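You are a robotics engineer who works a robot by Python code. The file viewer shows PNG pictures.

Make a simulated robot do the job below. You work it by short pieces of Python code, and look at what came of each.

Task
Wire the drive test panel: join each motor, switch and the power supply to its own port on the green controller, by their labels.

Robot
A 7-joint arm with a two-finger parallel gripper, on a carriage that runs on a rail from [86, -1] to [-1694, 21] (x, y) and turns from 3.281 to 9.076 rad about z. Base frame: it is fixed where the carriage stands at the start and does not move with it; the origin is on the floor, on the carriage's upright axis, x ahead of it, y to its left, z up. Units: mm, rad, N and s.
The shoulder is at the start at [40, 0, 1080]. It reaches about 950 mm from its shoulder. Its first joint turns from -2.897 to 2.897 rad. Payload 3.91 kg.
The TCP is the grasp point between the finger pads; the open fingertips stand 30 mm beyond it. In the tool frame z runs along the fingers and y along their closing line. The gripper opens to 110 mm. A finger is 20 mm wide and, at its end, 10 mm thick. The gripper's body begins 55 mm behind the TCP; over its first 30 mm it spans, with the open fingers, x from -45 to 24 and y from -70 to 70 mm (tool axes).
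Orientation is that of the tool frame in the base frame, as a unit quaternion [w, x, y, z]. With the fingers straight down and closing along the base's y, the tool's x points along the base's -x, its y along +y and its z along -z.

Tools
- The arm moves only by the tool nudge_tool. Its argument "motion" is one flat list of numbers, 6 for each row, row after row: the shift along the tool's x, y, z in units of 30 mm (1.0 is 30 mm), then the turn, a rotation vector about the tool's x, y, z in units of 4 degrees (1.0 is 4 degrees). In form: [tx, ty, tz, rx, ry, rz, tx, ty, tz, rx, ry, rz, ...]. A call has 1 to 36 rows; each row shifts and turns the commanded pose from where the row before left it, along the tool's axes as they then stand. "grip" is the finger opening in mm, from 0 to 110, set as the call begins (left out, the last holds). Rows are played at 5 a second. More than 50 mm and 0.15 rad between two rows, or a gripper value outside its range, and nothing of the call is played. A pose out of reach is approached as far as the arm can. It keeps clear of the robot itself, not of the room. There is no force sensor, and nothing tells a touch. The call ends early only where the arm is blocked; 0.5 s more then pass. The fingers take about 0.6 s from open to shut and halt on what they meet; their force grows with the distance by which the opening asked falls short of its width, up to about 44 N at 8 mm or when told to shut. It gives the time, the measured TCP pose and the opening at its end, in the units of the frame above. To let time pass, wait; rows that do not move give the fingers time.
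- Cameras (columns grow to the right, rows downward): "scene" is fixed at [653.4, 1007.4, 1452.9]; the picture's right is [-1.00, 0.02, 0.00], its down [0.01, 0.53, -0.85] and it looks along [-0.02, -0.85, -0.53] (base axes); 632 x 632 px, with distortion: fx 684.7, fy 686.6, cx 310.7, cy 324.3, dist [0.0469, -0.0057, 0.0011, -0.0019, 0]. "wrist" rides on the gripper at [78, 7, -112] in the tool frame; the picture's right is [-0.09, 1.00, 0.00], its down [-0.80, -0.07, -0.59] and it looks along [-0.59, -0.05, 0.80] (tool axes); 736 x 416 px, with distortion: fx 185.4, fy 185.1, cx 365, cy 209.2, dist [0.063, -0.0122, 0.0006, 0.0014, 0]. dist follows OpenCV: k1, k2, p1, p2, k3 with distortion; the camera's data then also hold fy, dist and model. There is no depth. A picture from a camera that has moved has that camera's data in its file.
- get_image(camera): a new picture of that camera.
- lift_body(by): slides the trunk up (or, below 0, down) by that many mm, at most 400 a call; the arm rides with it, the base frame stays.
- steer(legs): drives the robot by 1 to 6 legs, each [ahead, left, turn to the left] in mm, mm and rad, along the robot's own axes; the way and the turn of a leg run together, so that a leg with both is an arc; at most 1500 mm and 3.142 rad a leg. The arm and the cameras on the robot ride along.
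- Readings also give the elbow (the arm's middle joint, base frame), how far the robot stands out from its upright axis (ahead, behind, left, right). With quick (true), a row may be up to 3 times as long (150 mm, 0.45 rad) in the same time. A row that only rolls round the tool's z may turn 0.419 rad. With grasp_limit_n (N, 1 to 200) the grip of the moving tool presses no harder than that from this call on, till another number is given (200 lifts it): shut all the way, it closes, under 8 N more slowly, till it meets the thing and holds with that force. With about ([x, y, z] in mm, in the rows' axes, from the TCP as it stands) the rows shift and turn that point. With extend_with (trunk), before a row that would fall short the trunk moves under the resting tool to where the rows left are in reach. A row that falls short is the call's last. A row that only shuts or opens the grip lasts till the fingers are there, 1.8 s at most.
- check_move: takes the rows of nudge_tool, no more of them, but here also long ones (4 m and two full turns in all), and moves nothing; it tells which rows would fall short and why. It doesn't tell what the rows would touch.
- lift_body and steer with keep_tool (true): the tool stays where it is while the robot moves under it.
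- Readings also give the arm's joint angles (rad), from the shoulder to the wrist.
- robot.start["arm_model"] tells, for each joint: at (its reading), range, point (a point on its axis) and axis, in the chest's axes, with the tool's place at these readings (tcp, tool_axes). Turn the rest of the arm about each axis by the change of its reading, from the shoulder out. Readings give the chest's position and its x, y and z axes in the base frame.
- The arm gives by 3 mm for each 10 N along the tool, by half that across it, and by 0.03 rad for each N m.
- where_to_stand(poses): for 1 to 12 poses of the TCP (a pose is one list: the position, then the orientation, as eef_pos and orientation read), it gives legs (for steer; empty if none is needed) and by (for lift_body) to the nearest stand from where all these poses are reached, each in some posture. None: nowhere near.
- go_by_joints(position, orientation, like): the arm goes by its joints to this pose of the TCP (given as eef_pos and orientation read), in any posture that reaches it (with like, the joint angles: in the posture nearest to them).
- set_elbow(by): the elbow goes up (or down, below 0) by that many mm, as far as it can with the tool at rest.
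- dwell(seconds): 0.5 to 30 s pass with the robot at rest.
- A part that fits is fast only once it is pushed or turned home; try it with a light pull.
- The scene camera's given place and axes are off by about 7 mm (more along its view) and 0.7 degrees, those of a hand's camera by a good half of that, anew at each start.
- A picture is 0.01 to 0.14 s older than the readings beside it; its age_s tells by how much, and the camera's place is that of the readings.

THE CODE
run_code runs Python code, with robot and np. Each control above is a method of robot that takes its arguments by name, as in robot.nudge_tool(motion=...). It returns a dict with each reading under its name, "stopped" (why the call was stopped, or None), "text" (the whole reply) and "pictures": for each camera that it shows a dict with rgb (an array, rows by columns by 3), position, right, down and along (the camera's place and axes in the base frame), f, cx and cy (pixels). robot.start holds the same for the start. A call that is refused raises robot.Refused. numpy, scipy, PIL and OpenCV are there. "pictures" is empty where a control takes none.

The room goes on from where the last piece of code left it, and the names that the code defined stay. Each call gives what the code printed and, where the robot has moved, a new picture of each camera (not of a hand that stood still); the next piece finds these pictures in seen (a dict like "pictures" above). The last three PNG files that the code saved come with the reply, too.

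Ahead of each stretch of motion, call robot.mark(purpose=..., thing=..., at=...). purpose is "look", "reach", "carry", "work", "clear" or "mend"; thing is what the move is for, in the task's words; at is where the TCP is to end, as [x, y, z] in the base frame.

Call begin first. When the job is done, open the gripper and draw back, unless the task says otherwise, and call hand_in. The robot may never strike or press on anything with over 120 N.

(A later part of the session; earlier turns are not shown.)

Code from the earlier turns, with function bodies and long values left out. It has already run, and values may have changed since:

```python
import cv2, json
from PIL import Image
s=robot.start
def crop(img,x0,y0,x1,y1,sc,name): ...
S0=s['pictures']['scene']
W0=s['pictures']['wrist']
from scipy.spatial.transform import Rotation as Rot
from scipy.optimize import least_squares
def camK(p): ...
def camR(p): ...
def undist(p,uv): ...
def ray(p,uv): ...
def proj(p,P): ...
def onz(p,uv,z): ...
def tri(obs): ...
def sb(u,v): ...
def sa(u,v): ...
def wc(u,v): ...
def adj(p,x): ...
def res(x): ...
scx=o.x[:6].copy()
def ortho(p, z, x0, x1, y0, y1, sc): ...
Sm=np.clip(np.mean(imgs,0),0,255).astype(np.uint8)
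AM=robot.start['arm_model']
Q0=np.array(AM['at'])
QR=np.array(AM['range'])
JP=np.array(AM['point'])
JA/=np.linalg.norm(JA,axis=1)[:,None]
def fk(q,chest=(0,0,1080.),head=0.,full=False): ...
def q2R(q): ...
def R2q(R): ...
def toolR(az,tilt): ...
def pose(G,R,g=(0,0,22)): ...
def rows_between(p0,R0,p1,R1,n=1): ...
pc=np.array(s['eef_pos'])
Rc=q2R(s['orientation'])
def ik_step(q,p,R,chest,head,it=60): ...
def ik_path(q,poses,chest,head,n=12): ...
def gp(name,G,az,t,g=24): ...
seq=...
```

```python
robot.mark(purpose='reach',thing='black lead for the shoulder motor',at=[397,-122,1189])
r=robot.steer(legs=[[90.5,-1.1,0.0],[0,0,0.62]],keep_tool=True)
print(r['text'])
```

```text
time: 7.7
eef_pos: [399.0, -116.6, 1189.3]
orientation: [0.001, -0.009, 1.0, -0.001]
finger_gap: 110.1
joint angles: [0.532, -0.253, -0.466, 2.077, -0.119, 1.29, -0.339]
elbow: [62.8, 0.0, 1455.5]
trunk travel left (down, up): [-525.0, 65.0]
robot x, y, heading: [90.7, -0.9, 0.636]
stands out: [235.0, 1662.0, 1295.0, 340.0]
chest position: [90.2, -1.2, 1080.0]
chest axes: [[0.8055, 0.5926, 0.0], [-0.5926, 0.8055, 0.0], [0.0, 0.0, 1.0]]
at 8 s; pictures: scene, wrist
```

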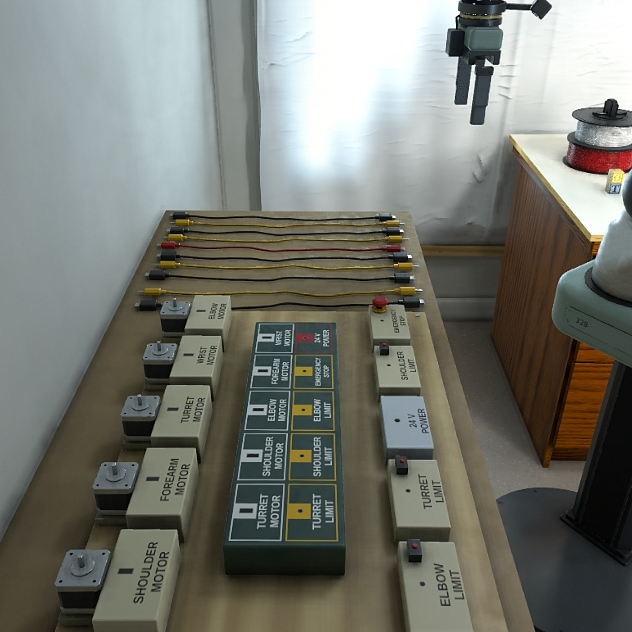

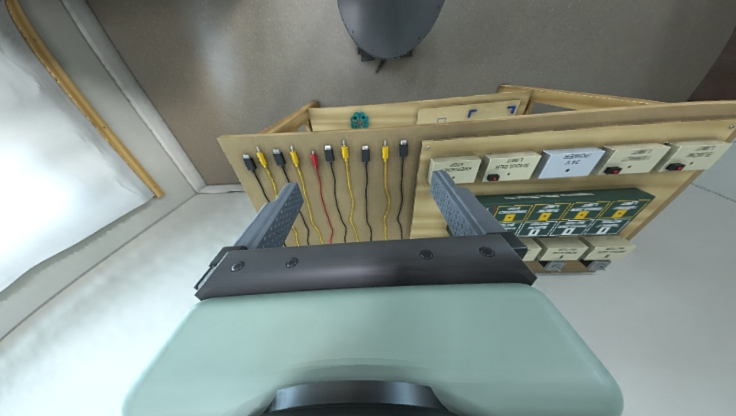

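```python
from scipy.ndimage import gaussian_filter1d
from scipy.spatial.transform import Slerp
RM=np.diag([-1.,1,-1]).T@camR(W0)          # nominal camera axes in the tool frame
PM=np.diag([-1.,1,-1]).T@(W0['position']-np.array(s['eef_pos']))
print(PM,RM)
VIEWS=[]; ST={}
def snap(tag,n=5,scene=True):
    ims=[robot.get_image(camera='wrist') for i in range(n)]
    w=dict(ims[-1]['pictures']['wrist']); w['rgb']=np.clip(np.mean([i['pictures']['wrist']['rgb'] for i in ims],0)+.5,0,255).astype(np.uint8)
    Rt=camR(w)@RM.T; pt=w['position']-Rt@PM
    v=dict(tag=tag,w=w,R=Rt,p=pt,cmd=(ST['p'].copy(),ST['R'].copy()) if 'p' in ST else None,rd=ST.get('r'))
    if scene:
        v['s']=np.clip(np.mean([robot.get_image(camera='scene')['pictures']['scene']['rgb'] for i in range(n)],0)+.5,0,255).astype(np.uint8)
    VIEWS.append(v); return v
GT=np.array([0,0,22.])
def plan(wps,v=36,w=0.12,smooth=1.2,g=None,acc=3,start=None):
    """wps: list of (point, R); the point is g in the tool frame. Gives a list of TCP poses, one a row."""
    g=GT if g is None else np.array(g,float)
    p0,R0=(ST['p'],ST['R']) if start is None else start
    P=[p0+R0@g]+[np.array(a[0],float) for a in wps]; Rs=[R0]+[a[1] for a in wps]
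    T=[0]
    for i in range(1,len(P)):
        vi=wps[i-1][2] if len(wps[i-1])>2 else v
        T.append(T[-1]+max(np.linalg.norm(P[i]-P[i-1])/vi,Rot.from_matrix(Rs[i-1].T@Rs[i]).magnitude()/w,1e-3))
    tt=np.linspace(0,T[-1],max(int(T[-1]*20),40)); dt=tt[1]
    X=np.array([np.interp(tt,T,np.array(P)[:,k]) for k in range(3)]).T
    Q=Slerp(T,Rot.from_matrix(np.array(Rs)))(np.clip(tt,0,T[-1])).as_quat()
    for i in range(1,len(Q)):
        if Q[i]@Q[i-1]<0: Q[i]*=-1
    D=np.c_[X,Q]
    if len(wps)>1 and smooth>0:
        m=len(D)-1; E=np.r_[2*D[0]-D[m:0:-1],D,2*D[-1]-D[-2::-1]]
        D=gaussian_filter1d(E,min(smooth/dt,m/5),axis=0)[m:2*m+1]
    acc=min(acc,max(T[-1],1)); n=int(np.ceil(T[-1]+acc)); 
    u=np.linspace(0,n,n*20+1); sp=np.minimum(1,np.minimum(u,n-u)/acc); sp=0.5-0.5*np.cos(np.pi*sp); c=np.r_[0,np.cumsum((sp[1:]+sp[:-1])/2)]; c=c/c[-1]*T[-1]
    out=[]
    for k in range(1,n+1):
        d=np.array([np.interp(c[k*20],tt,D[:,j]) for j in range(7)])
        R=Rot.from_quat(d[3:]).as_matrix(); out.append((d[:3]-R@g,R))
    out[-1]=(P[-1]-Rs[-1]@g,Rs[-1])
    return out
def torows(poses,start=None):
    p,R=(ST['p'],ST['R']) if start is None else start; rows=[]
    for pn,Rn in poses:
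        rows+=list(R.T@(pn-p)/30)+list(np.degrees(Rot.from_matrix(R.T@Rn).as_rotvec())/4); p,R=pn,Rn
    return [float(x) for x in rows]
def report(r):
    ST['r']={k:v for k,v in r.items() if k!='pictures'}
    e=np.array(r['eef_pos'])-ST['p']; er=np.degrees(Rot.from_matrix(q2R(r['orientation'])@ST['R'].T).as_rotvec())
    print('t',r['time'],'tcp',r['eef_pos'],'err',e,'rot err',er,'gap',r['finger_gap'],'q',r['joint angles'],'elbow',r['elbow'],'chest',r['chest position'],'STOP '+str(r['stopped']) if r['stopped'] else '')
def play(poses,grip=None,check=True,**kw):
    k=0
    while k<len(poses):
        part=poses[k:k+36]; rows=torows(part)
        if check:
            c=robot.check_move(motion=rows)['text']
            if 'every row is in reach' not in c: print('NOT MOVED:',c); return None
        a=dict(kw); 
        if grip is not None: a['grip']=float(grip)
        r=robot.nudge_tool(motion=rows,**a); ST['p'],ST['R']=part[-1]; report(r); k+=36
        if r['stopped']: return r
    return r
def move(wps,grip=None,purpose=None,thing=None,check=True,limit=None,**kw):
    poses=plan(wps,**kw)
    if purpose: robot.mark(purpose=purpose,thing=thing,at=[float(x) for x in poses[-1][0]])
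    return play(poses,grip,check,**({} if limit is None else {'grasp_limit_n':limit}))
def zoom(img,c,hw,hh,sc,name=None,marks=(),gamma=1.0):
    x0,y0=int(round(c[0]-hw)),int(round(c[1]-hh))
    M=np.array([[sc,0,-x0*sc+(sc-1)/2],[0,sc,-y0*sc+(sc-1)/2]],float)
    o=cv2.warpAffine(img,M,(int(2*hw*sc),int(2*hh*sc)),flags=cv2.INTER_CUBIC)
    if gamma!=1: o=(255*(o/255.)**gamma).astype(np.uint8)
    for m in marks:
        q=M@np.r_[m[:2],1]; cv2.drawMarker(o,(int(round(q[0])),int(round(q[1]))),(255,0,255),cv2.MARKER_CROSS,9,1)
    step=10 if sc>=5 else (20 if sc>=3 else 50)
    for x in range((x0//step+1)*step,x0+2*hw,step):
        X=int(round(M[0]@[x,0,1])); cv2.line(o,(X,0),(X,7),(0,255,255),1); cv2.putText(o,str(x),(X-12,19),0,0.38,(0,255,255),1)
    for y in range((y0//step+1)*step,y0+2*hh,step):
        Y=int(round(M[1]@[0,y,1])); cv2.line(o,(0,Y),(7,Y),(0,255,255),1); cv2.putText(o,str(y),(9,Y+4),0,0.38,(0,255,255),1)
    if name: Image.fromarray(o).save(name)
    return o
ST['r']={k:v for k,v in r.items() if k!='pictures'}
v0=snap('start')
ST['p'],ST['R']=np.array(r['eef_pos']),v0['R']
print(v0['p'],R2q(v0['R']))
r=move([((505,-50,1000),toolR(180,18))],grip=40,purpose='reach',thing='black lead for the shoulder motor')
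v1=snap('in1')
zoom(v1['w']['rgb'],(480,150),250,110,3,'a.png')
```

```text
[  78.9    7.7 -111.5] [[-0.09 -0.8  -0.59]
 [ 1.   -0.07 -0.05]
 [-0.   -0.59  0.8 ]]
[ 399.88 -117.17 1188.48] [0.0010645161700306763, -0.009989870222275595, 0.9999493079846111, -0.0006713861505321302]
t 9.9 tcp [511.4, -50.5, 1019.6] err [-0.4  -0.5  -1.32] rot err [-0.21 -0.05  0.15] gap 40.1 q [0.468, 0.365, -0.387, 1.951, 0.072, 1.155, -0.26] elbow [289.7, 37.7, 1424.1] chest [90.1, -1.2, 1080.0]
at 10 s; pictures: scene, wrist, a.png
```

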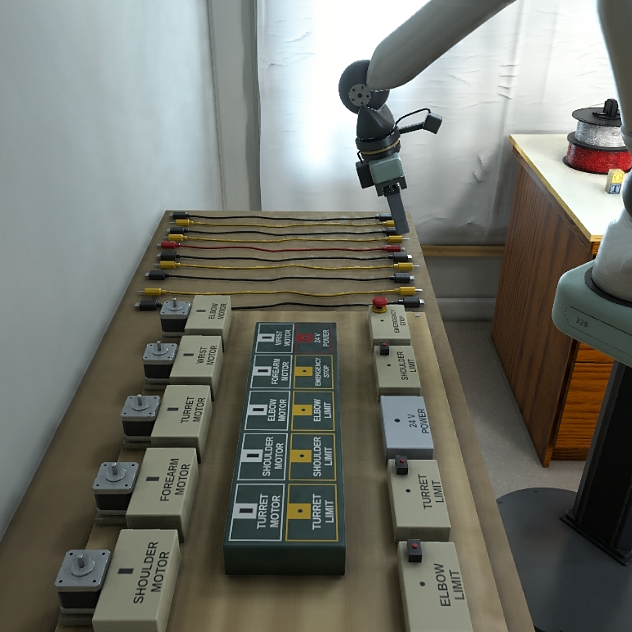

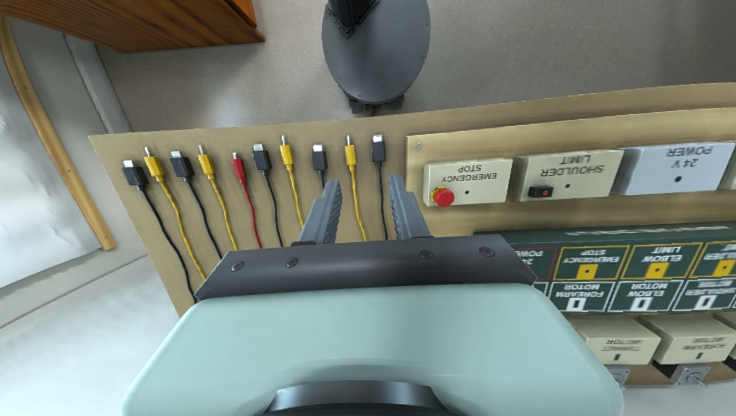

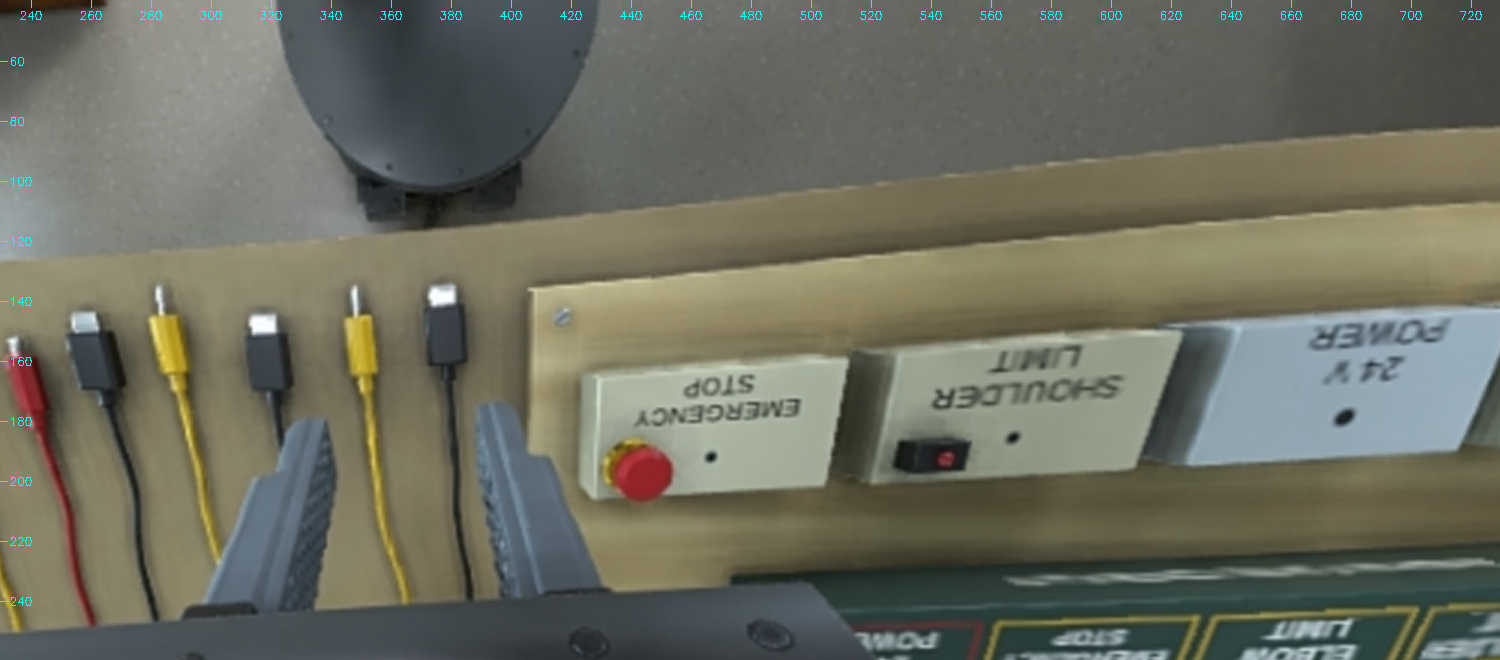

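```python
SOCK={'d_estop':(540,83.8,893.3),'d_shl':(541.4,206,893.3),'d_24v':(543.1,327.5,893.3),'d_tul':(544.7,449.2,893.3),'d_ell':(546.3,571.3,893.3),
'p_24v':(660.4,157.7,909),'p_estop':(661.5,241.7,909),'p_ell':(662.7,325.3,909),'p_shl':(664,409.4,909),'p_tul':(665.2,492.9,909),
'p_wrm':(716.5,157.4,909),'p_fom':(718,241,909),'p_elm':(719.3,325,909),'p_shm':(720.5,409,909),'p_tum':(721.6,492.7,909),
'd_elm':(824.4,79.5,909.5),'d_wrm':(825.8,201.5,909.5),'d_tum':(827.2,323.5,909.5),'d_fom':(828.8,446,909.5),'d_shm':(830,567.8,909.5)}
SOCK={k:np.array(v,float) for k,v in SOCK.items()}
FLAT=lambda k:k[-1]=='m'
CAL=dict(he=np.zeros(6),sc=scx.copy())
PM0=np.array([78.3,7.3,-112.])
def vpose(v):
    """mean of the two noisy readings of the tool pose, plus this view's fitted correction"""
    w=v['w']; R=camR(w)@RM.T; p=w['position']-R@PM0
    if v.get('rd'):
        p=(p+np.array(v['rd']['eef_pos']))/2
        R=Rot.from_rotvec(Rot.from_matrix(q2R(v['rd']['orientation'])@R.T).as_rotvec()*0.35).as_matrix()@R
    return p,R
def mkcam(base,p,R,he):
    q=dict(base); Rc=R@Rot.from_rotvec(he[3:]).as_matrix()@RM
    q['position']=p+R@(PM0+he[:3]); q['right'],q['down'],q['along']=Rc.T; return q
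def tpose(v,d=None):
    if 'p0' not in v: v['p0'],v['R0']=vpose(v)
    d=v.get('d',np.zeros(6)) if d is None else d
    return v['p0']+d[:3],Rot.from_rotvec(d[3:]).as_matrix()@v['R0']
def wcam(v): return mkcam(v['w'],*tpose(v),CAL['he'])
def scam(v=None):
    q=adj(S0,CAL['sc']); q['rgb']=Sm if v is None else v['s']; return q
def handmask(v):
    m=np.zeros((416,736),np.uint8)
    cv2.fillPoly(m,[np.array([(100,416),(145,335),(190,292),(218,243),(505,228),(540,278),(600,345),(640,416)])],1)
    c=mkcam(v['w'],np.zeros(3),np.eye(3),CAL['he']); g=v['rd']['finger_gap']/2
    for sg in (-1,1):
        P=[(x,sg*y,z) for x in (-12,12) for y,z in ((g-1,32),(g+12,32),(g+17,5),(g+22,-55),(g-1,-55))]
        cv2.fillConvexPoly(m,cv2.convexHull(proj(c,P).astype(np.int32)),1)
    return m
def patch(c,C,hx,hy,sc=5,img=None):
    xs=np.arange(-hx*sc,hx*sc+1)/sc; ys=np.arange(-hy*sc,hy*sc+1)/sc
    X,Y=np.meshgrid(xs,ys,indexing='ij'); P=np.c_[X.ravel()+C[0],Y.ravel()+C[1],np.full(X.size,C[2])]
    uv=proj(c,P).reshape(X.shape+(2,)).astype(np.float32)
    return cv2.remap(c['rgb'] if img is None else img,uv[...,0],uv[...,1],cv2.INTER_CUBIC),X,Y,uv
def visible(c,C,mask=None,r=6):
    cc=(C-c['position'])@camR(c)
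    if cc[2]<20 or np.hypot(cc[0],cc[1])>2.05*cc[2]: return False
    uv=proj(c,C+np.array([[0,0,0],[r,r,0],[r,-r,0],[-r,r,0],[-r,-r,0]])); H,W=c['rgb'].shape[:2]
    if (uv<3).any() or (uv[:,0]>W-4).any() or (uv[:,1]>H-4).any(): return False
    return mask is None or not mask[uv[:,1].astype(int),uv[:,0].astype(int)].any()
def findsock(c,k,search=4.0,C=None):
    """fit a blurred dark slot or disc to the raw pixels; gives the pixel of its centre"""
    C=(SOCK[k] if C is None else C).copy(); flat=FLAT(k)
    a,b=(7.6,2.9) if flat else ((3.3,3.3) if '24v' in k else (2.3,2.3))
    ch=0 if k in('p_24v',) else None
    g=c['rgb'].astype(np.float32); g=g[...,0] if ch==0 else g[...,:2].mean(2)
    im,X,Y,_=patch(c,C,int(a+search+5),int(b+search+5),2,g)
    ker=((np.abs(X)<=a)&(np.abs(Y)<=b)) if flat else (np.hypot(X,Y)<=a+.3)
    ring=((np.abs(X)<=a+1.5)&(np.abs(Y)<=b+3.5)) if flat else (np.hypot(X,Y)<=a+3.5)
    ring=ring&~ker; K=(ker/ker.sum()-ring/ring.sum()).astype(np.float32)
    sc_=cv2.filter2D(im,-1,K,borderType=cv2.BORDER_REPLICATE); sc_[np.maximum(np.abs(X),np.abs(Y))>search]=1e9
    i=np.unravel_index(sc_.argmin(),sc_.shape); C[:2]+=[X[i],Y[i]]
    u0=proj(c,C)[0]; Jm=np.array([(proj(c,C+d)[0]-proj(c,C-d)[0])/2 for d in np.eye(3)[:2]]).T
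    mx,my=(a+1.3,b+3.5) if flat else (a+3.5,a+3.5)
    ext=np.abs(Jm)@[mx,my]+1; U,V=np.meshgrid(np.arange(int(u0[0]-ext[0]),int(u0[0]+ext[0])+2),np.arange(int(u0[1]-ext[1]),int(u0[1]+ext[1])+2))
    ok=(U>=0)&(V>=0)&(U<g.shape[1])&(V<g.shape[0]); uv=np.c_[U[ok],V[ok]]
    q=(uv-u0)@np.linalg.inv(Jm).T; sel=(np.abs(q[:,0])<=mx)&(np.abs(q[:,1])<=my); uv=uv[sel]
    if len(uv)<14: return None
    val=g[uv[:,1],uv[:,0]]
    gx,gy=np.meshgrid(np.linspace(-1,1,15)*14/15,np.linspace(-1,1,11)*10/11); S=np.c_[gx.ravel(),gy.ravel()]
    if not flat: S=S[np.hypot(*S.T)<=1]
    def model(x):
        pts=u0+x[:2]+(S*[a*x[3],b*x[4]])@Jm.T; d2=((uv[:,None]-pts[None])**2).sum(2)
        m=np.exp(-d2/(2*x[2]**2)).mean(1)/(2*np.pi*x[2]**2)*abs(np.linalg.det(Jm))*a*b*x[3]*x[4]*(4 if flat else np.pi)
        A=np.c_[np.ones(len(m)),m]; co=np.linalg.lstsq(A,val,rcond=None)[0]; return A@co-val,co,m
    o=least_squares(lambda x:np.r_[model(x)[0]/6,(x[2]-.65)/.15,(x[3:]-1)/.08],[0,0,.65,1,1])
    rr,co,m=model(o.x); con=-co[1]*min(m.max(),1)
    return dict(uv=u0+o.x[:2],con=con,rms=rr.std(),size=o.x[3:]*[a,b],res=np.linalg.svd(Jm)[1].min(),off=np.linalg.inv(Jm)@(u0+o.x[:2]-proj(c,SOCK[k])[0]))
FILLED=set()
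def detect(v,search=4,show=True):
    c=wcam(v); m=handmask(v); v['obs']={}
    for k in SOCK:
        if k in FILLED or not visible(c,SOCK[k],m): continue
        f=findsock(c,k,search)
        if f and f['con']>25 and f['rms']<0.22*f['con'] and f['res']>0.13:
            v['obs'][k]=f['uv']
            if show: print(v['tag'],k,f['uv'],'off',f['off'],'con %.0f rms %.1f res %.2f'%(f['con'],f['rms'],f['res']),f['size'])
SOBS={}
for k in SOCK:
    f=findsock(scam(),k,5); SOBS[k]=f['uv']; print(k,f['uv'],f['off'],'con %.0f rms %.1f res %.2f'%(f['con'],f['rms'],f['res']),f['size'])
for v in VIEWS: detect(v,6)
```

```text
d_estop [381.61 320.06] [-0.   -0.23] con 112 rms 2.8 res 0.33 [2.47 2.28]
d_shl [388.37 364.69] [ 0.24 -0.23] con 131 rms 3.3 res 0.40 [2.54 1.97]
d_24v [396.79 419.97] [0.17 0.27] con 123 rms 3.6 res 0.50 [3.49 3.24]
d_tul [407.6  490.29] [0.11 0.23] con 115 rms 2.5 res 0.65 [2.57 2.38]
d_ell [421.92 583.46] [ 0.12 -0.08] con 98 rms 2.3 res 0.86 [2.57 2.41]
p_24v [304.99 337.28] [ 0.21 -0.21] con 51 rms 5.4 res 0.37 [2.62 2.91]
p_estop [304.03 370.59] [ 0.15 -0.11] con 111 rms 3.1 res 0.43 [2.52 2.2 ]
p_ell [302.88 409.43] [0.02 0.32] con 105 rms 2.0 res 0.50 [2.35 2.2 ]
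p_shl [301.39 455.33] [-0.08  0.14] con 119 rms 1.8 res 0.60 [2.39 2.06]
p_tul [299.74 510.44] [-0.24  0.42] con 106 rms 1.5 res 0.72 [2.45 2.24]
p_wrm [266.42 337.07] [ 0.95 -0.81] con 155 rms 3.7 res 0.37 [6.97 2.66]
p_fom [262.41 370.33] [ 0.62 -0.39] con 150 rms 5.4 res 0.42 [6.98 3.09]
p_elm [257.67 409.18] [ 0.53 -0.29] con 145 rms 5.3 res 0.50 [6.91 2.89]
p_shm [252.3  455.04] [ 0.26 -0.37] con 145 rms 6.3 res 0.59 [6.9  2.89]
p_tum [245.69 510.2 ] [ 0.2  -0.19] con 125 rms 3.4 res 0.72 [6.93 3.06]
d_elm [200.56 310.36] [ 0.02 -0.07] con 91 rms 4.8 res 0.32 [7.1  3.27]
d_wrm [188.02 354.3 ] [0.03 0.14] con 107 rms 4.3 res 0.39 [7.1  2.88]
d_tum [172.37 408.74] [ 0.09 -0.01] con 96 rms 4.4 res 0.49 [6.89 3.01]
d_fom [152.13 478.45] [ 0.04 -0.47] con 93 rms 4.3 res 0.63 [6.91 3.1 ]
d_shm [125.2  570.68] [ 0.34 -0.63] con 89 rms 4.1 res 0.82 [6.9  2.99]
start d_shl [508.15 173.58] off [ 0.29 -0.14] con 99 rms 3.0 res 0.33 [2.46 2.34]
start d_24v [566.99 169.9 ] off [-0.34  0.19] con 124 rms 4.1 res 0.31 [3.37 3.41]
start d_tul [628.98 166.31] off [-0.45  0.96] con 92 rms 5.1 res 0.30 [2.39 2.6 ]
start d_ell [690.97 162.84] off [-1.09  1.02] con 95 rms 5.4 res 0.28 [2.49 2.34]
start p_ell [544.48 215.63] off [-0.58  1.31] con 64 rms 2.0 res 0.25 [2.33 2.32]
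start p_shl [581.31 214.51] off [-0.08  1.68] con 54 rms 2.5 res 0.24 [2.33 2.38]
start p_tul [619.29 212.99] off [-0.66  2.35] con 70 rms 3.4 res 0.24 [2.27 2.46]
start p_shm [567.87 230.89] off [-0.02  1.29] con 136 rms 3.4 res 0.22 [6.75 3.04]
start p_tum [603.19 229.76] off [-0.51  1.78] con 132 rms 4.0 res 0.21 [7.03 2.85]
start d_fom [560.85 256.56] off [-0.46  0.49] con 82 rms 5.3 res 0.18 [6.83 2.99]
start d_shm [606.39 255.82] off [-0.07  0.66] con 68 rms 4.1 res 0.18 [7.18 3.11]
in1 d_estop [466.53 191.9 ] off [ 1.72 -0.46] con 146 rms 2.7 res 0.67 [2.38 2.25]
in1 d_shl [567.21 185.48] off [ 1.53 -1.04] con 122 rms 3.0 res 0.68 [2.36 2.31]
in1 d_24v [677.7 178.7] off [ 1.12 -0.63] con 125 rms 3.1 res 0.66 [3.44 3.34]
in1 p_estop [586.73 270.86] off [1.29 0.03] con 114 rms 2.1 res 0.57 [2.31 2.34]
in1 p_ell [656.88 269.49] off [1.15 0.63] con 98 rms 2.8 res 0.56 [2.26 2.32]
in1 p_shl [724.48 266.91] off [0.95 0.72] con 95 rms 3.2 res 0.51 [2.39 2.3 ]
in1 p_fom [575.94 303.51] off [1.54 0.22] con 146 rms 6.8 res 0.52 [6.75 3.06]
in1 p_elm [641.16 303.22] off [1.33 0.27] con 149 rms 5.6 res 0.51 [6.87 2.88]
in1 p_shm [705.45 301.52] off [1.2  0.49] con 139 rms 5.2 res 0.47 [6.85 2.87]
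in1 d_tum [616.59 356.8 ] off [ 0.08 -0.34] con 108 rms 3.9 res 0.42 [7.   3.05]
in1 d_fom [698.92 355.33] off [ 0.25 -0.72] con 100 rms 3.4 res 0.38 [6.9  3.14]
at 10 s; pictures: none, as the robot has not moved
```

```python
ROWS=[['d_estop','d_shl','d_24v','d_tul','d_ell'],['p_24v','p_estop','p_ell','p_shl','p_tul'],['p_wrm','p_fom','p_elm','p_shm','p_tum'],['d_elm','d_wrm','d_tum','d_fom','d_shm']]
SK=[k for r_ in ROWS for k in r_]
PAN=np.r_[-0.0135,122,84,np.concatenate([SOCK[r_[2]] for r_ in ROWS])]
def pansock(x):
    u=np.array([-np.sin(x[0]),np.cos(x[0]),0]); out=[]
    for i in range(4):
        for j in range(5): out.append(x[3+3*i:6+3*i]+u*(j-2)*(x[1] if i in(0,3) else x[2]))
    return np.array(out)
FREE={}; FOBS=[]; TOBS=[]   # free points, (view or 'S', name, uv), tool-fixed points (P,uv,sigma)
def BA(views=None,show=True):
    global PAN
    vs=[v for v in (VIEWS if views is None else views) if v.get('obs') or any(o[0] is v for o in FOBS)]; fk_=list(FREE); nv=len(vs)
    for v in vs: tpose(v)
    def un(x): return x[:6],x[6:12],x[12:27],x[27:27+3*len(fk_)].reshape(-1,3),x[27+3*len(fk_):].reshape(-1,6)
    idx=[np.array([SK.index(k) for k in v.get('obs',{})],int) for v in vs]; ob=[np.array(list(v.get('obs',{}).values())).reshape(-1,2) for v in vs]
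    so=np.array([SOBS[k] for k in SK])
    def parts(x):
        he,sc,pan,F,D=un(x); S=pansock(pan); cs=adj(S0,sc)
        r=[np.r_[he[:3]/2.5,he[3:]/0.005,sc[:3]/5,sc[3:]/0.009,(pan[8]-pan[11])/0.05,(pan[7]-pan[10])/0.1],(proj(cs,S)-so).ravel()/0.12]
        r.append(np.concatenate([np.zeros(0)]+[(proj(cs,F[fk_.index(n)])[0]-uv)/0.4 for v,n,uv in FOBS if isinstance(v,str)]))
        c0=mkcam(W0,np.zeros(3),np.eye(3),he)
        r.append(np.concatenate([np.zeros(0)]+[(proj(c0,P)[0]-uv)/sg for P,uv,sg in TOBS]))
        for i,v in enumerate(vs):
            c=mkcam(v['w'],*tpose(v,D[i]),he)
            r.append(np.concatenate([D[i][:3]/0.35,D[i][3:]/0.0012]+([(proj(c,S[idx[i]])-ob[i]).ravel()/0.15] if len(idx[i]) else [])+[(proj(c,F[fk_.index(n)])[0]-uv)/0.4 for vv,n,uv in FOBS if vv is v]))
        return r
    x0=np.r_[CAL['he'],CAL['sc'],PAN,np.array([FREE[k] for k in fk_]).ravel(),np.concatenate([v.get('d',np.zeros(6)) for v in vs])]
    r0=parts(x0); ln=np.cumsum([0]+[len(a) for a in r0]); ng=27+3*len(fk_)
    sp=np.zeros((ln[-1],len(x0)),bool); sp[:,:ng]=True
    for i in range(nv): sp[ln[4+i]:ln[5+i],ng+6*i:ng+6*i+6]=True
    f=lambda x:np.concatenate(parts(x))
    def jac(x):
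        b=f(x); J=np.zeros((len(b),len(x)))
        for j in range(ng): y=x.copy(); y[j]+=1e-6; J[:,j]=(f(y)-b)/1e-6
        for j in range(6):
            y=x.copy(); y[ng+j::6]+=1e-6; d=(f(y)-b)/1e-6
            for i in range(nv): J[ln[4+i]:ln[5+i],ng+6*i+j]=d[ln[4+i]:ln[5+i]]
        return J
    o=least_squares(f,x0,jac,x_scale='jac',loss='soft_l1',f_scale=2,max_nfev=25)
    he,sc,PAN,F,D=un(o.x); CAL['he'],CAL['sc']=he.copy(),sc.copy()
    for k,P in zip(SK,pansock(PAN)): SOCK[k]=P
    for k,P in zip(fk_,F): FREE[k]=P
    for v,d in zip(vs,D): v['d']=d.copy()
    sd=np.sqrt(np.diag(np.linalg.pinv(o.jac.T@o.jac,rcond=1e-15)))
    if show:
        rr=parts(o.x); print('cost %.1f n %d'%(2*o.cost,ln[-1]-len(x0)),'he',he[:3],np.degrees(he[3:]),'sd',sd[:3],np.degrees(sd[3:6]),'scene rms',rr[1].std().round(2),'tool',rr[3])
        print('yaw %.2f pitch'%np.degrees(PAN[0]),PAN[1:3],'rows',PAN[3:],'sd',sd[15:27])
        for v,a in list(zip(vs,rr[4:]))[-8:]: print(' ',v['tag'],len(v.get('obs',{})),v['d'][:3],np.degrees(v['d'][3:]),'rms %.2f'%np.sqrt((a[6:]**2).mean()))
BA()
def fingerpts(gap): return np.array([(x,sg*y,30) for sg in(-1,1) for x,y in((10,gap/2),(10,gap/2+10),(-10,gap/2))])
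c0=mkcam(W0,np.zeros(3),np.eye(3),CAL['he'])
zoom(v1['w']['rgb'],(362,170),50,45,12,'a.png',proj(c0,fingerpts(40)))
A=zoom(v0['w']['rgb'],(292,192),25,25,14,None,proj(c0,fingerpts(110)));B=zoom(v0['w']['rgb'],(440,182),25,25,14,None,proj(c0,fingerpts(110)))
Image.fromarray(np.hstack([A,B])).save('b.png')
zoom(Sm,(395,308),35,25,16,'c.png')
```

```text
cost 21.5 n 71 he [-0.41 -0.39  1.55] [ 0.23 -0.08 -0.18] sd [1.96 2.37 1.91] [0.08 0.1  0.13] scene rms 0.35 tool []
yaw -0.30 pitch [122.    83.99] rows [543.05 327.49 889.56 663.07 326.83 905.54 720.14 326.69 905.54 828.18 325.96 905.49] sd [2.1  2.38 1.92 2.27 2.4  1.97 2.38 2.42 1.98 2.61 2.47 2.06]
  start 11 [ 0.09 -0.13 -0.02] [ 0.02 -0.02  0.02] rms 0.52
  in1 11 [-0.08  0.13  0.01] [-0.04  0.02  0.  ] rms 0.25
at 10 s; pictures: a.png, b.png, c.png
```

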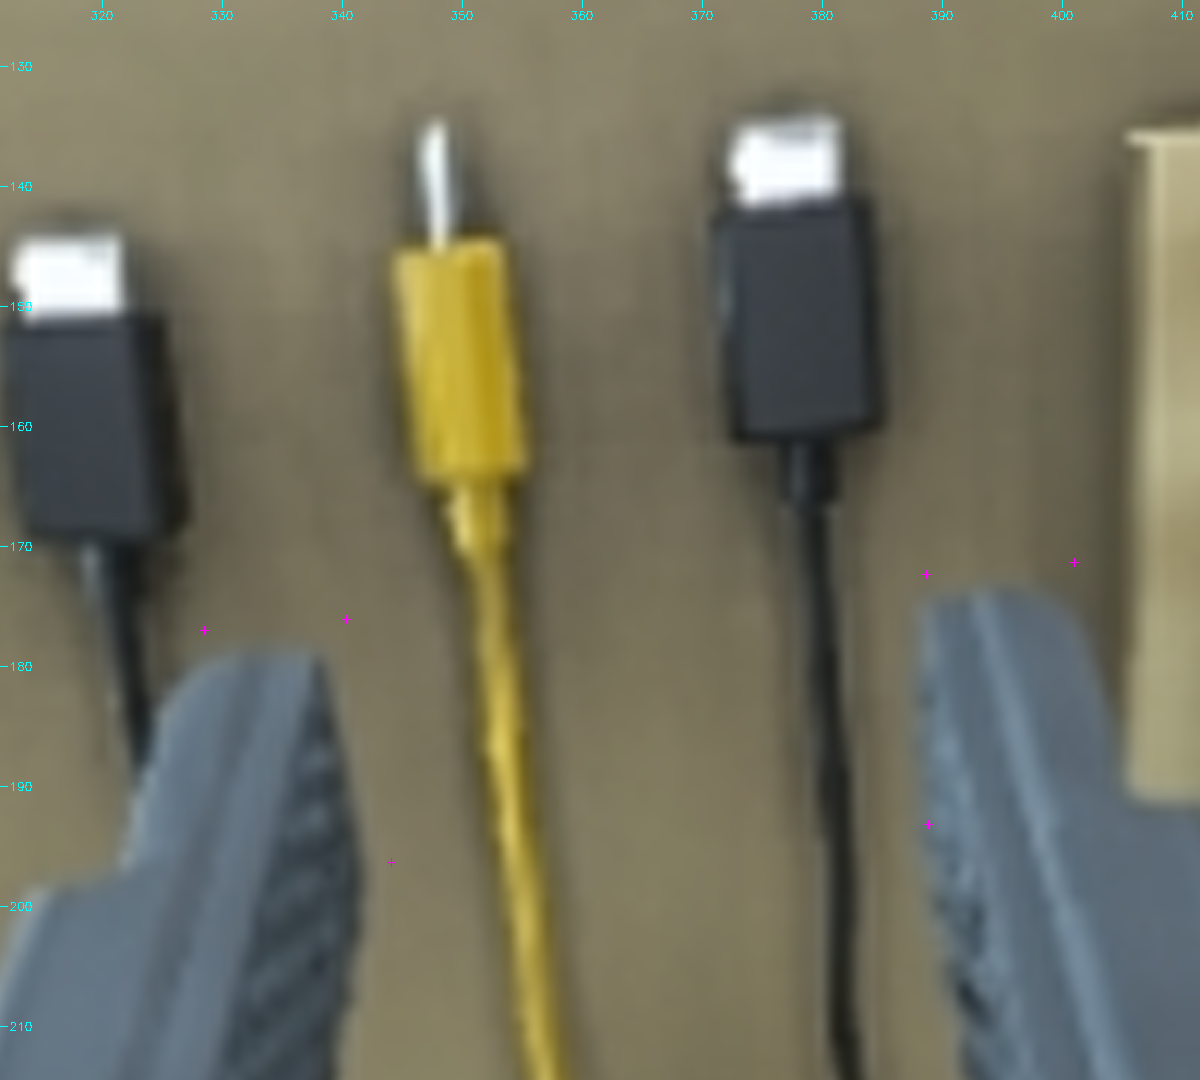

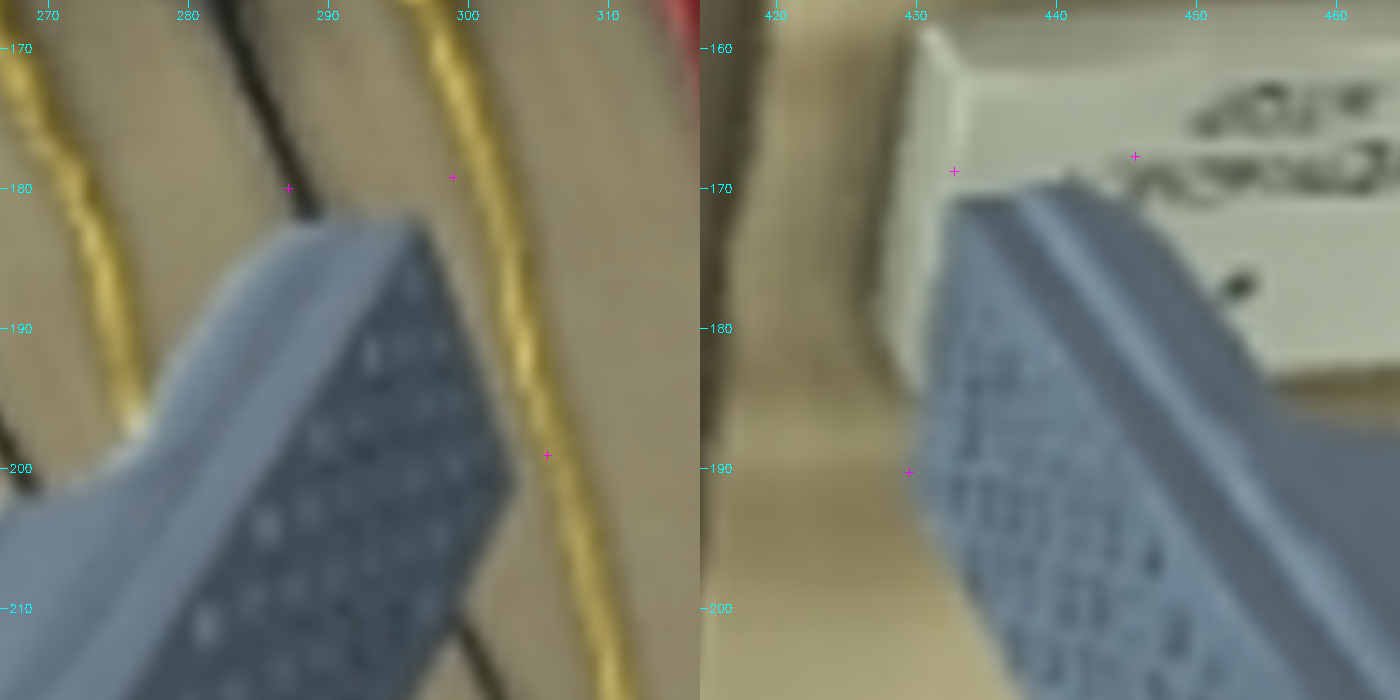

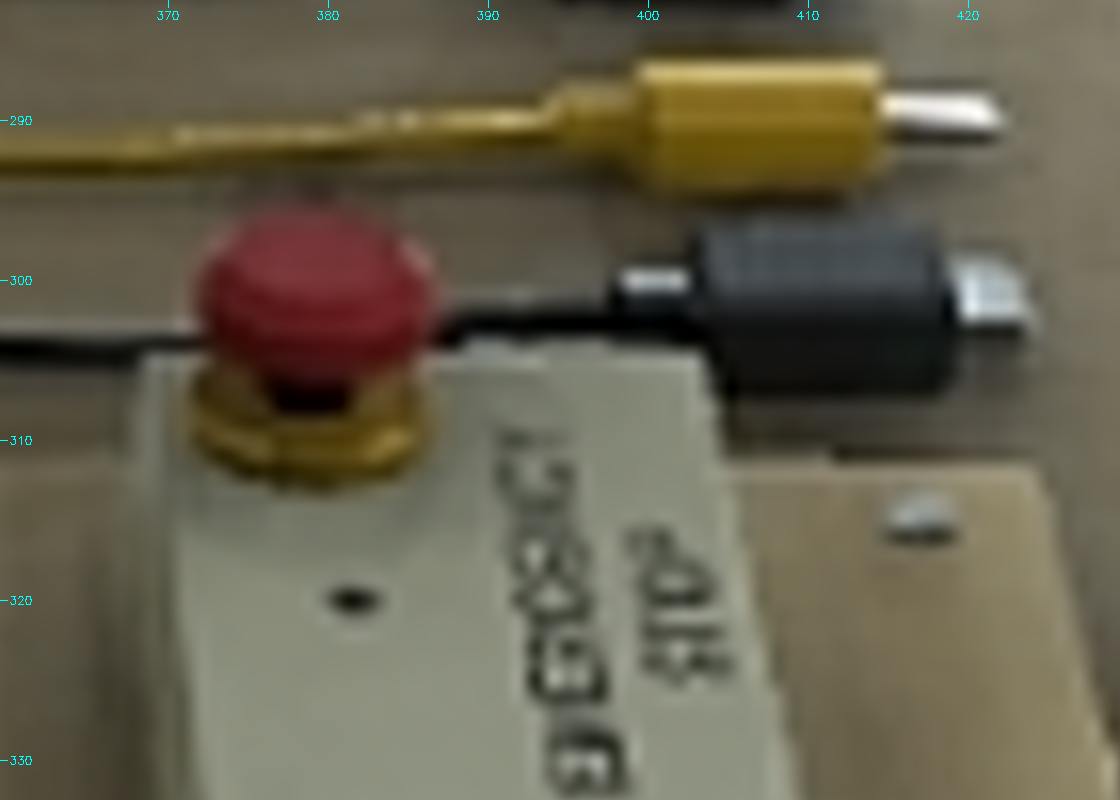

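```python
TOBS[:]=[(np.array([9.3,-20,29.7]),np.array([337.9,178.8]),.5),(np.array([-9.3,-20,29.7]),np.array([341.7,197.5]),.6),(np.array([9.3,20,29.7]),np.array([388.5,174.8]),.5),
(np.array([9.3,-55,29.7]),np.array([296.4,182.2]),.5),(np.array([-9.3,-55,29.7]),np.array([303.3,201.4]),.6),(np.array([9.3,55,29.7]),np.array([432.5,171.0]),.5),(np.array([-9.3,55,29.7]),np.array([429.6,191.5]),.6)]
BA()
c1=wcam(v1); cs=scam()
print('mushroom',tri([(c1,(444.2,197.3)),(cs,(379.3,299.3))]))
print('screw',tri([(c1,(416.8,145.0)),(cs,(417.0,314.5))]))
print('board corner',tri([(c1,(406.3,135.6)),(cs,(424.3,311.7))]))
print('table corner',tri([(c1,(88.5,135.5)),(cs,(410.3,211.7))]))
print('plug9 top centre',tri([(c1,(378.2,151.2)),(cs,(410.8,299.3))]))
print('plug8 centre',tri([(c1,(349.8,154.6)),(cs,(407.2,290.5))]))
print('plug8 tip',tri([(c1,(347.8,134.7)),(cs,(422.1,289.8))]))
print('plug9 tip',tri([(c1,(377.0,134.5)),(cs,(423.6,301))]))
print('shl button',tri([(c1,(545.0,192.3)),(cs,sb(1034,195))]))
A=zoom(v1['w']['rgb'],(100,140),20,20,12);B=zoom(Sm,(410,215),20,20,12)
Image.fromarray(np.hstack([A,B])).save('b.png')
def orthoimg(c,z,x0,x1,y0,y1,sc,name=None,gamma=1.0,marks=()):
    o=ortho(c,z,x0,x1,y0,y1,sc).copy()
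    if gamma!=1: o=(255*(o/255.)**gamma).astype(np.uint8)
    st=10 if sc>=5 else 50
    for x in range(int(x0//st+1)*st,int(x1),st):
        Y=int(round((x1-x)*sc)); cv2.line(o,(0,Y),(7,Y),(0,255,255),1); cv2.putText(o,str(x),(9,Y+4),0,0.38,(0,255,255),1)
    for y in range(int(y0//st+1)*st,int(y1),st):
        X=int(round((y1-y)*sc)); cv2.line(o,(X,0),(X,7),(0,255,255),1); cv2.putText(o,str(y),(X-12,19),0,0.38,(0,255,255),1)
    for m in marks: cv2.drawMarker(o,(int(round((y1-m[1])*sc)),int(round((x1-m[0])*sc))),(255,0,255),cv2.MARKER_CROSS,9,1)
    if name: Image.fromarray(o).save(name)
    return o
orthoimg(c1,858,430,580,-150,80,6,'a.png');
```

```text
cost 32.9 n 85 he [-0.84  0.71  4.99] [ 0.2  -0.03 -0.13] sd [0.4  0.29 0.53] [0.07 0.1  0.11] scene rms 0.35 tool [ 1.42 -0.02  0.93  0.57 -1.5   0.36 -0.03 -0.68 -0.6  -1.35  0.01  0.59 -0.08  0.05]
yaw -0.34 pitch [121.78  83.83] rows [542.56 327.75 886.78 662.36 326.99 902.66 719.32 326.81 902.65 827.15 326.   902.52] sd [0.94 1.33 1.2  1.16 1.36 1.21 1.29 1.37 1.22 1.57 1.45 1.31]
  start 11 [-0.05 -0.09 -0.06] [ 0.01 -0.    0.04] rms 0.51
  in1 11 [0.06 0.09 0.08] [-0.04 -0.   -0.  ] rms 0.30
mushroom (array([542.23,  48.61, 904.04]), [0.5806434924230728, 0.580643492422942])
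screw (array([474.71,  22.4 , 860.31]), [0.3889510836435709, 0.388951083643643])
board corner (array([460.62,   8.23, 857.42]), [0.06135374806902263, 0.06135374806906364])
table corner (array([ 427.85, -459.13,  845.04]), [0.7483362152358856, 0.748336215235934])
plug9 top centre (array([478.41, -32.51, 858.23]), [0.2477472367927062, 0.24774723679263783])
plug8 centre (array([479.67, -75.28, 852.13]), [0.19910230196826043, 0.19910230196820827])
plug8 tip (array([452.51, -75.17, 853.68]), [0.2741457267356435, 0.27414572673568927])
plug9 tip (array([455.68, -32.95, 854.67]), [0.2798794371571005, 0.279879437157064])
shl button (array([545.4 , 171.92, 898.45]), [0.11710252449280192, 0.11710252449288136])
at 10 s; pictures: b.png, a.png
```

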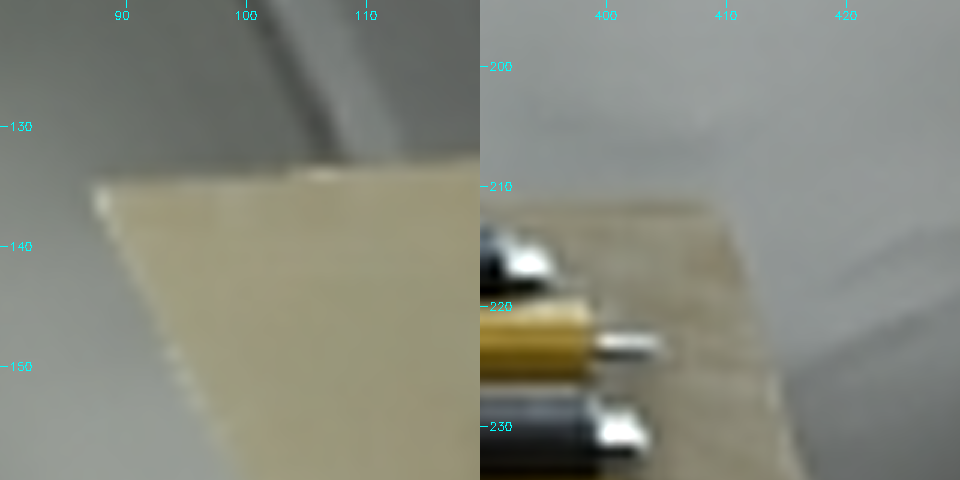

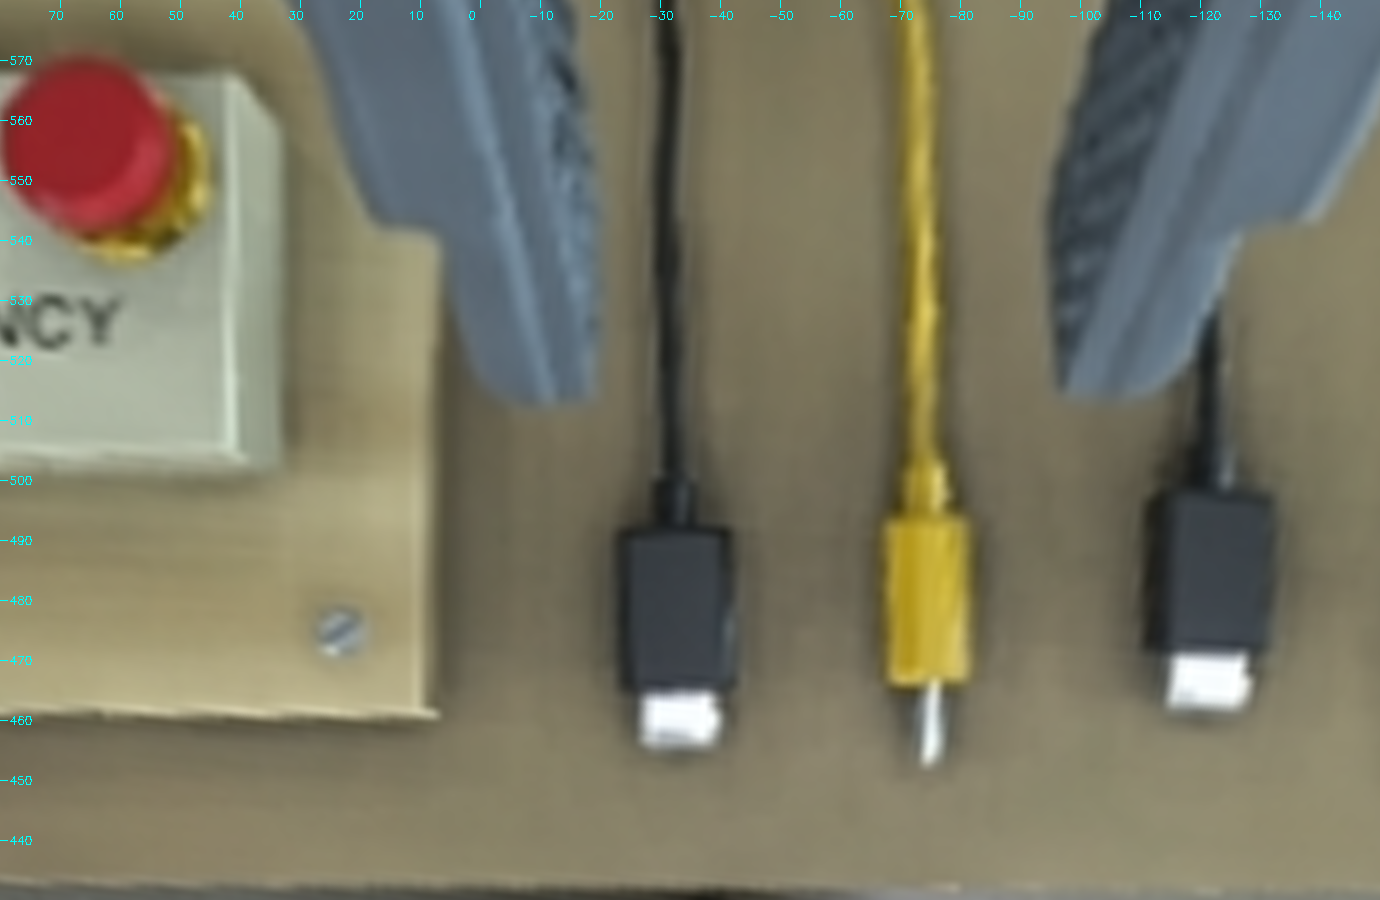

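```python
import inspect
FING=np.zeros(3)
def BA(views=None,show=True):
    global PAN,FING
    vs=[v for v in (VIEWS if views is None else views) if v.get('obs') or any(o[0] is v for o in FOBS)]; fk_=list(FREE); nv=len(vs)
    for v in vs: tpose(v)
    ng=30+3*len(fk_)
    def un(x): return x[:6],x[6:12],x[12:27],x[27:30],x[30:ng].reshape(-1,3),x[ng:].reshape(-1,6)
    idx=[np.array([SK.index(k) for k in v.get('obs',{})],int) for v in vs]; ob=[np.array(list(v.get('obs',{}).values())).reshape(-1,2) for v in vs]
    fo=[[(fk_.index(n),uv) for vv,n,uv in FOBS if vv is v] for v in vs]; fs=[(fk_.index(n),uv) for vv,n,uv in FOBS if isinstance(vv,str)]
    so=np.array([SOBS[k] for k in SK]); TP=np.array([t[0] for t in TOBS]); TU=np.array([t[1] for t in TOBS]); TS=np.array([t[2] for t in TOBS])
    def fr(c,F,l): return [((proj(c,F[[a for a,b in l]])-np.array([b for a,b in l]))/0.35).ravel()] if l else []
    def parts(x):
        he,sc,pan,fg,F,D=un(x); S=pansock(pan); cs=adj(S0,sc)
        r=[np.r_[he[:3]/2.5,he[3:]/0.005,sc[:3]/5,sc[3:]/0.009,(pan[8]-pan[11])/0.05,(pan[7]-pan[10])/0.1,fg/0.5],(proj(cs,S)-so).ravel()/0.12]
        r.append(np.concatenate([np.zeros(0)]+fr(cs,F,fs)))
        c0=mkcam(W0,np.zeros(3),np.eye(3),he)
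        r.append(((proj(c0,TP+np.sign(TP)*fg)-TU)/TS[:,None]).ravel())
        for i,v in enumerate(vs):
            c=mkcam(v['w'],*tpose(v,D[i]),he)
            r.append(np.concatenate([D[i][:3]/0.35,D[i][3:]/0.0012]+([(proj(c,S[idx[i]])-ob[i]).ravel()/0.15] if len(idx[i]) else [])+fr(c,F,fo[i])))
        return r
    x0=np.r_[CAL['he'],CAL['sc'],PAN,FING,np.array([FREE[k] for k in fk_]).ravel(),np.concatenate([v.get('d',np.zeros(6)) for v in vs])]
    r0=parts(x0); ln=np.cumsum([0]+[len(a) for a in r0])
    f=lambda x:np.concatenate(parts(x))
    def jac(x):
        b=f(x); J=np.zeros((len(b),len(x)))
        for j in range(ng): y=x.copy(); y[j]+=1e-6; J[:,j]=(f(y)-b)/1e-6
        for j in range(6):
            y=x.copy(); y[ng+j::6]+=1e-6; d=(f(y)-b)/1e-6
            for i in range(nv): J[ln[4+i]:ln[5+i],ng+6*i+j]=d[ln[4+i]:ln[5+i]]
        return J
    o=least_squares(f,x0,jac,x_scale='jac',loss='soft_l1',f_scale=2,max_nfev=12)
    he,sc,PAN,FING,F,D=un(o.x); CAL['he'],CAL['sc']=he.copy(),sc.copy()
    for k,P in zip(SK,pansock(PAN)): SOCK[k]=P
    for k,P in zip(fk_,F): FREE[k]=P
    for v,d in zip(vs,D): v['d']=d.copy()
    sd=np.sqrt(np.diag(np.linalg.pinv(o.jac.T@o.jac,rcond=1e-15)))
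    if show:
        rr=parts(o.x); print('cost %.1f n %d'%(2*o.cost,ln[-1]-len(x0)),'he',he[:3],np.degrees(he[3:]),'sd',sd[:3],np.degrees(sd[3:6]),'scene rms',rr[1].std().round(2),'fing',FING,'rms',rr[3].std().round(2))
        print('yaw %.2f pitch'%np.degrees(PAN[0]),PAN[1:3],'rows',PAN[3:],'sd',sd[18:21])
        for v,a in list(zip(vs,rr[4:]))[-5:]: print(' ',v['tag'],len(v.get('obs',{})),v['d'][:3],np.degrees(v['d'][3:]),'rms %.2f'%np.sqrt((a[6:]**2).mean()))
BA()
def grip_point(phi,up=4.8):
    f=np.radians(phi); return np.array([-10,0,30.])+up*np.array([np.cos(f),0,-np.sin(f)])
GT=grip_point(45)
r=move([((488,-34,885),toolR(178,45))],grip=34,purpose='reach',thing='black lead for the shoulder motor')
v2=snap('in2'); detect(v2,4); BA()
orthoimg(wcam(v2),858,430,530,-110,50,8,'a.png');
```

```text
cost 27.8 n 85 he [0.24 0.8  3.17] [ 0.2  -0.06 -0.11] sd [0.64 0.29 1.03] [0.07 0.1  0.11] scene rms 0.36 fing [ 0.18  0.68 -0.1 ] rms 0.49
yaw -0.36 pitch [121.87  83.9 ] rows [542.28 328.1  888.57 662.17 327.3  904.5  719.18 327.11 904.49 827.1  326.26 904.41] sd [1.18 1.37 1.49]
  start 11 [ 0.03 -0.08 -0.02] [ 0.01 -0.01  0.03] rms 0.51
  in1 11 [-0.02  0.07  0.02] [-0.04  0.01  0.  ] rms 0.28
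t 11.7 tcp [503.4, -35.1, 908.4] err [ 1.27 -0.61 -0.08] rot err [-0.26 -0.07 -0.12] gap 33.7 q [0.506, 0.798, -0.33, 1.761, 0.115, 1.4, -0.23] elbow [418.5, 46.5, 1320.3] chest [90.3, -1.2, 1080.0] 
in2 d_estop [533.92 245.81] off [-0.06  0.92] con 152 rms 2.4 res 1.34 [2.46 2.3 ]
cost 29.9 n 87 he [0.09 0.77 3.24] [ 0.19 -0.05 -0.1 ] sd [0.56 0.29 0.77] [0.07 0.1  0.11] scene rms 0.36 fing [ 0.15  0.64 -0.17] rms 0.5
yaw -0.36 pitch [121.85  83.89] rows [542.3  328.21 888.66 662.16 327.38 904.57 719.16 327.19 904.57 827.06 326.34 904.47] sd [1.05 1.34 1.16]
  start 11 [0.02 0.01 0.01] [ 0.02 -0.01  0.04] rms 0.49
  in1 11 [-0.06  0.24  0.11] [-0.03  0.01  0.01] rms 0.31
  in2 1 [ 0.05 -0.32 -0.22] [-0.02  0.   -0.01] rms 0.18
at 12 s; pictures: scene, wrist, a.png
```

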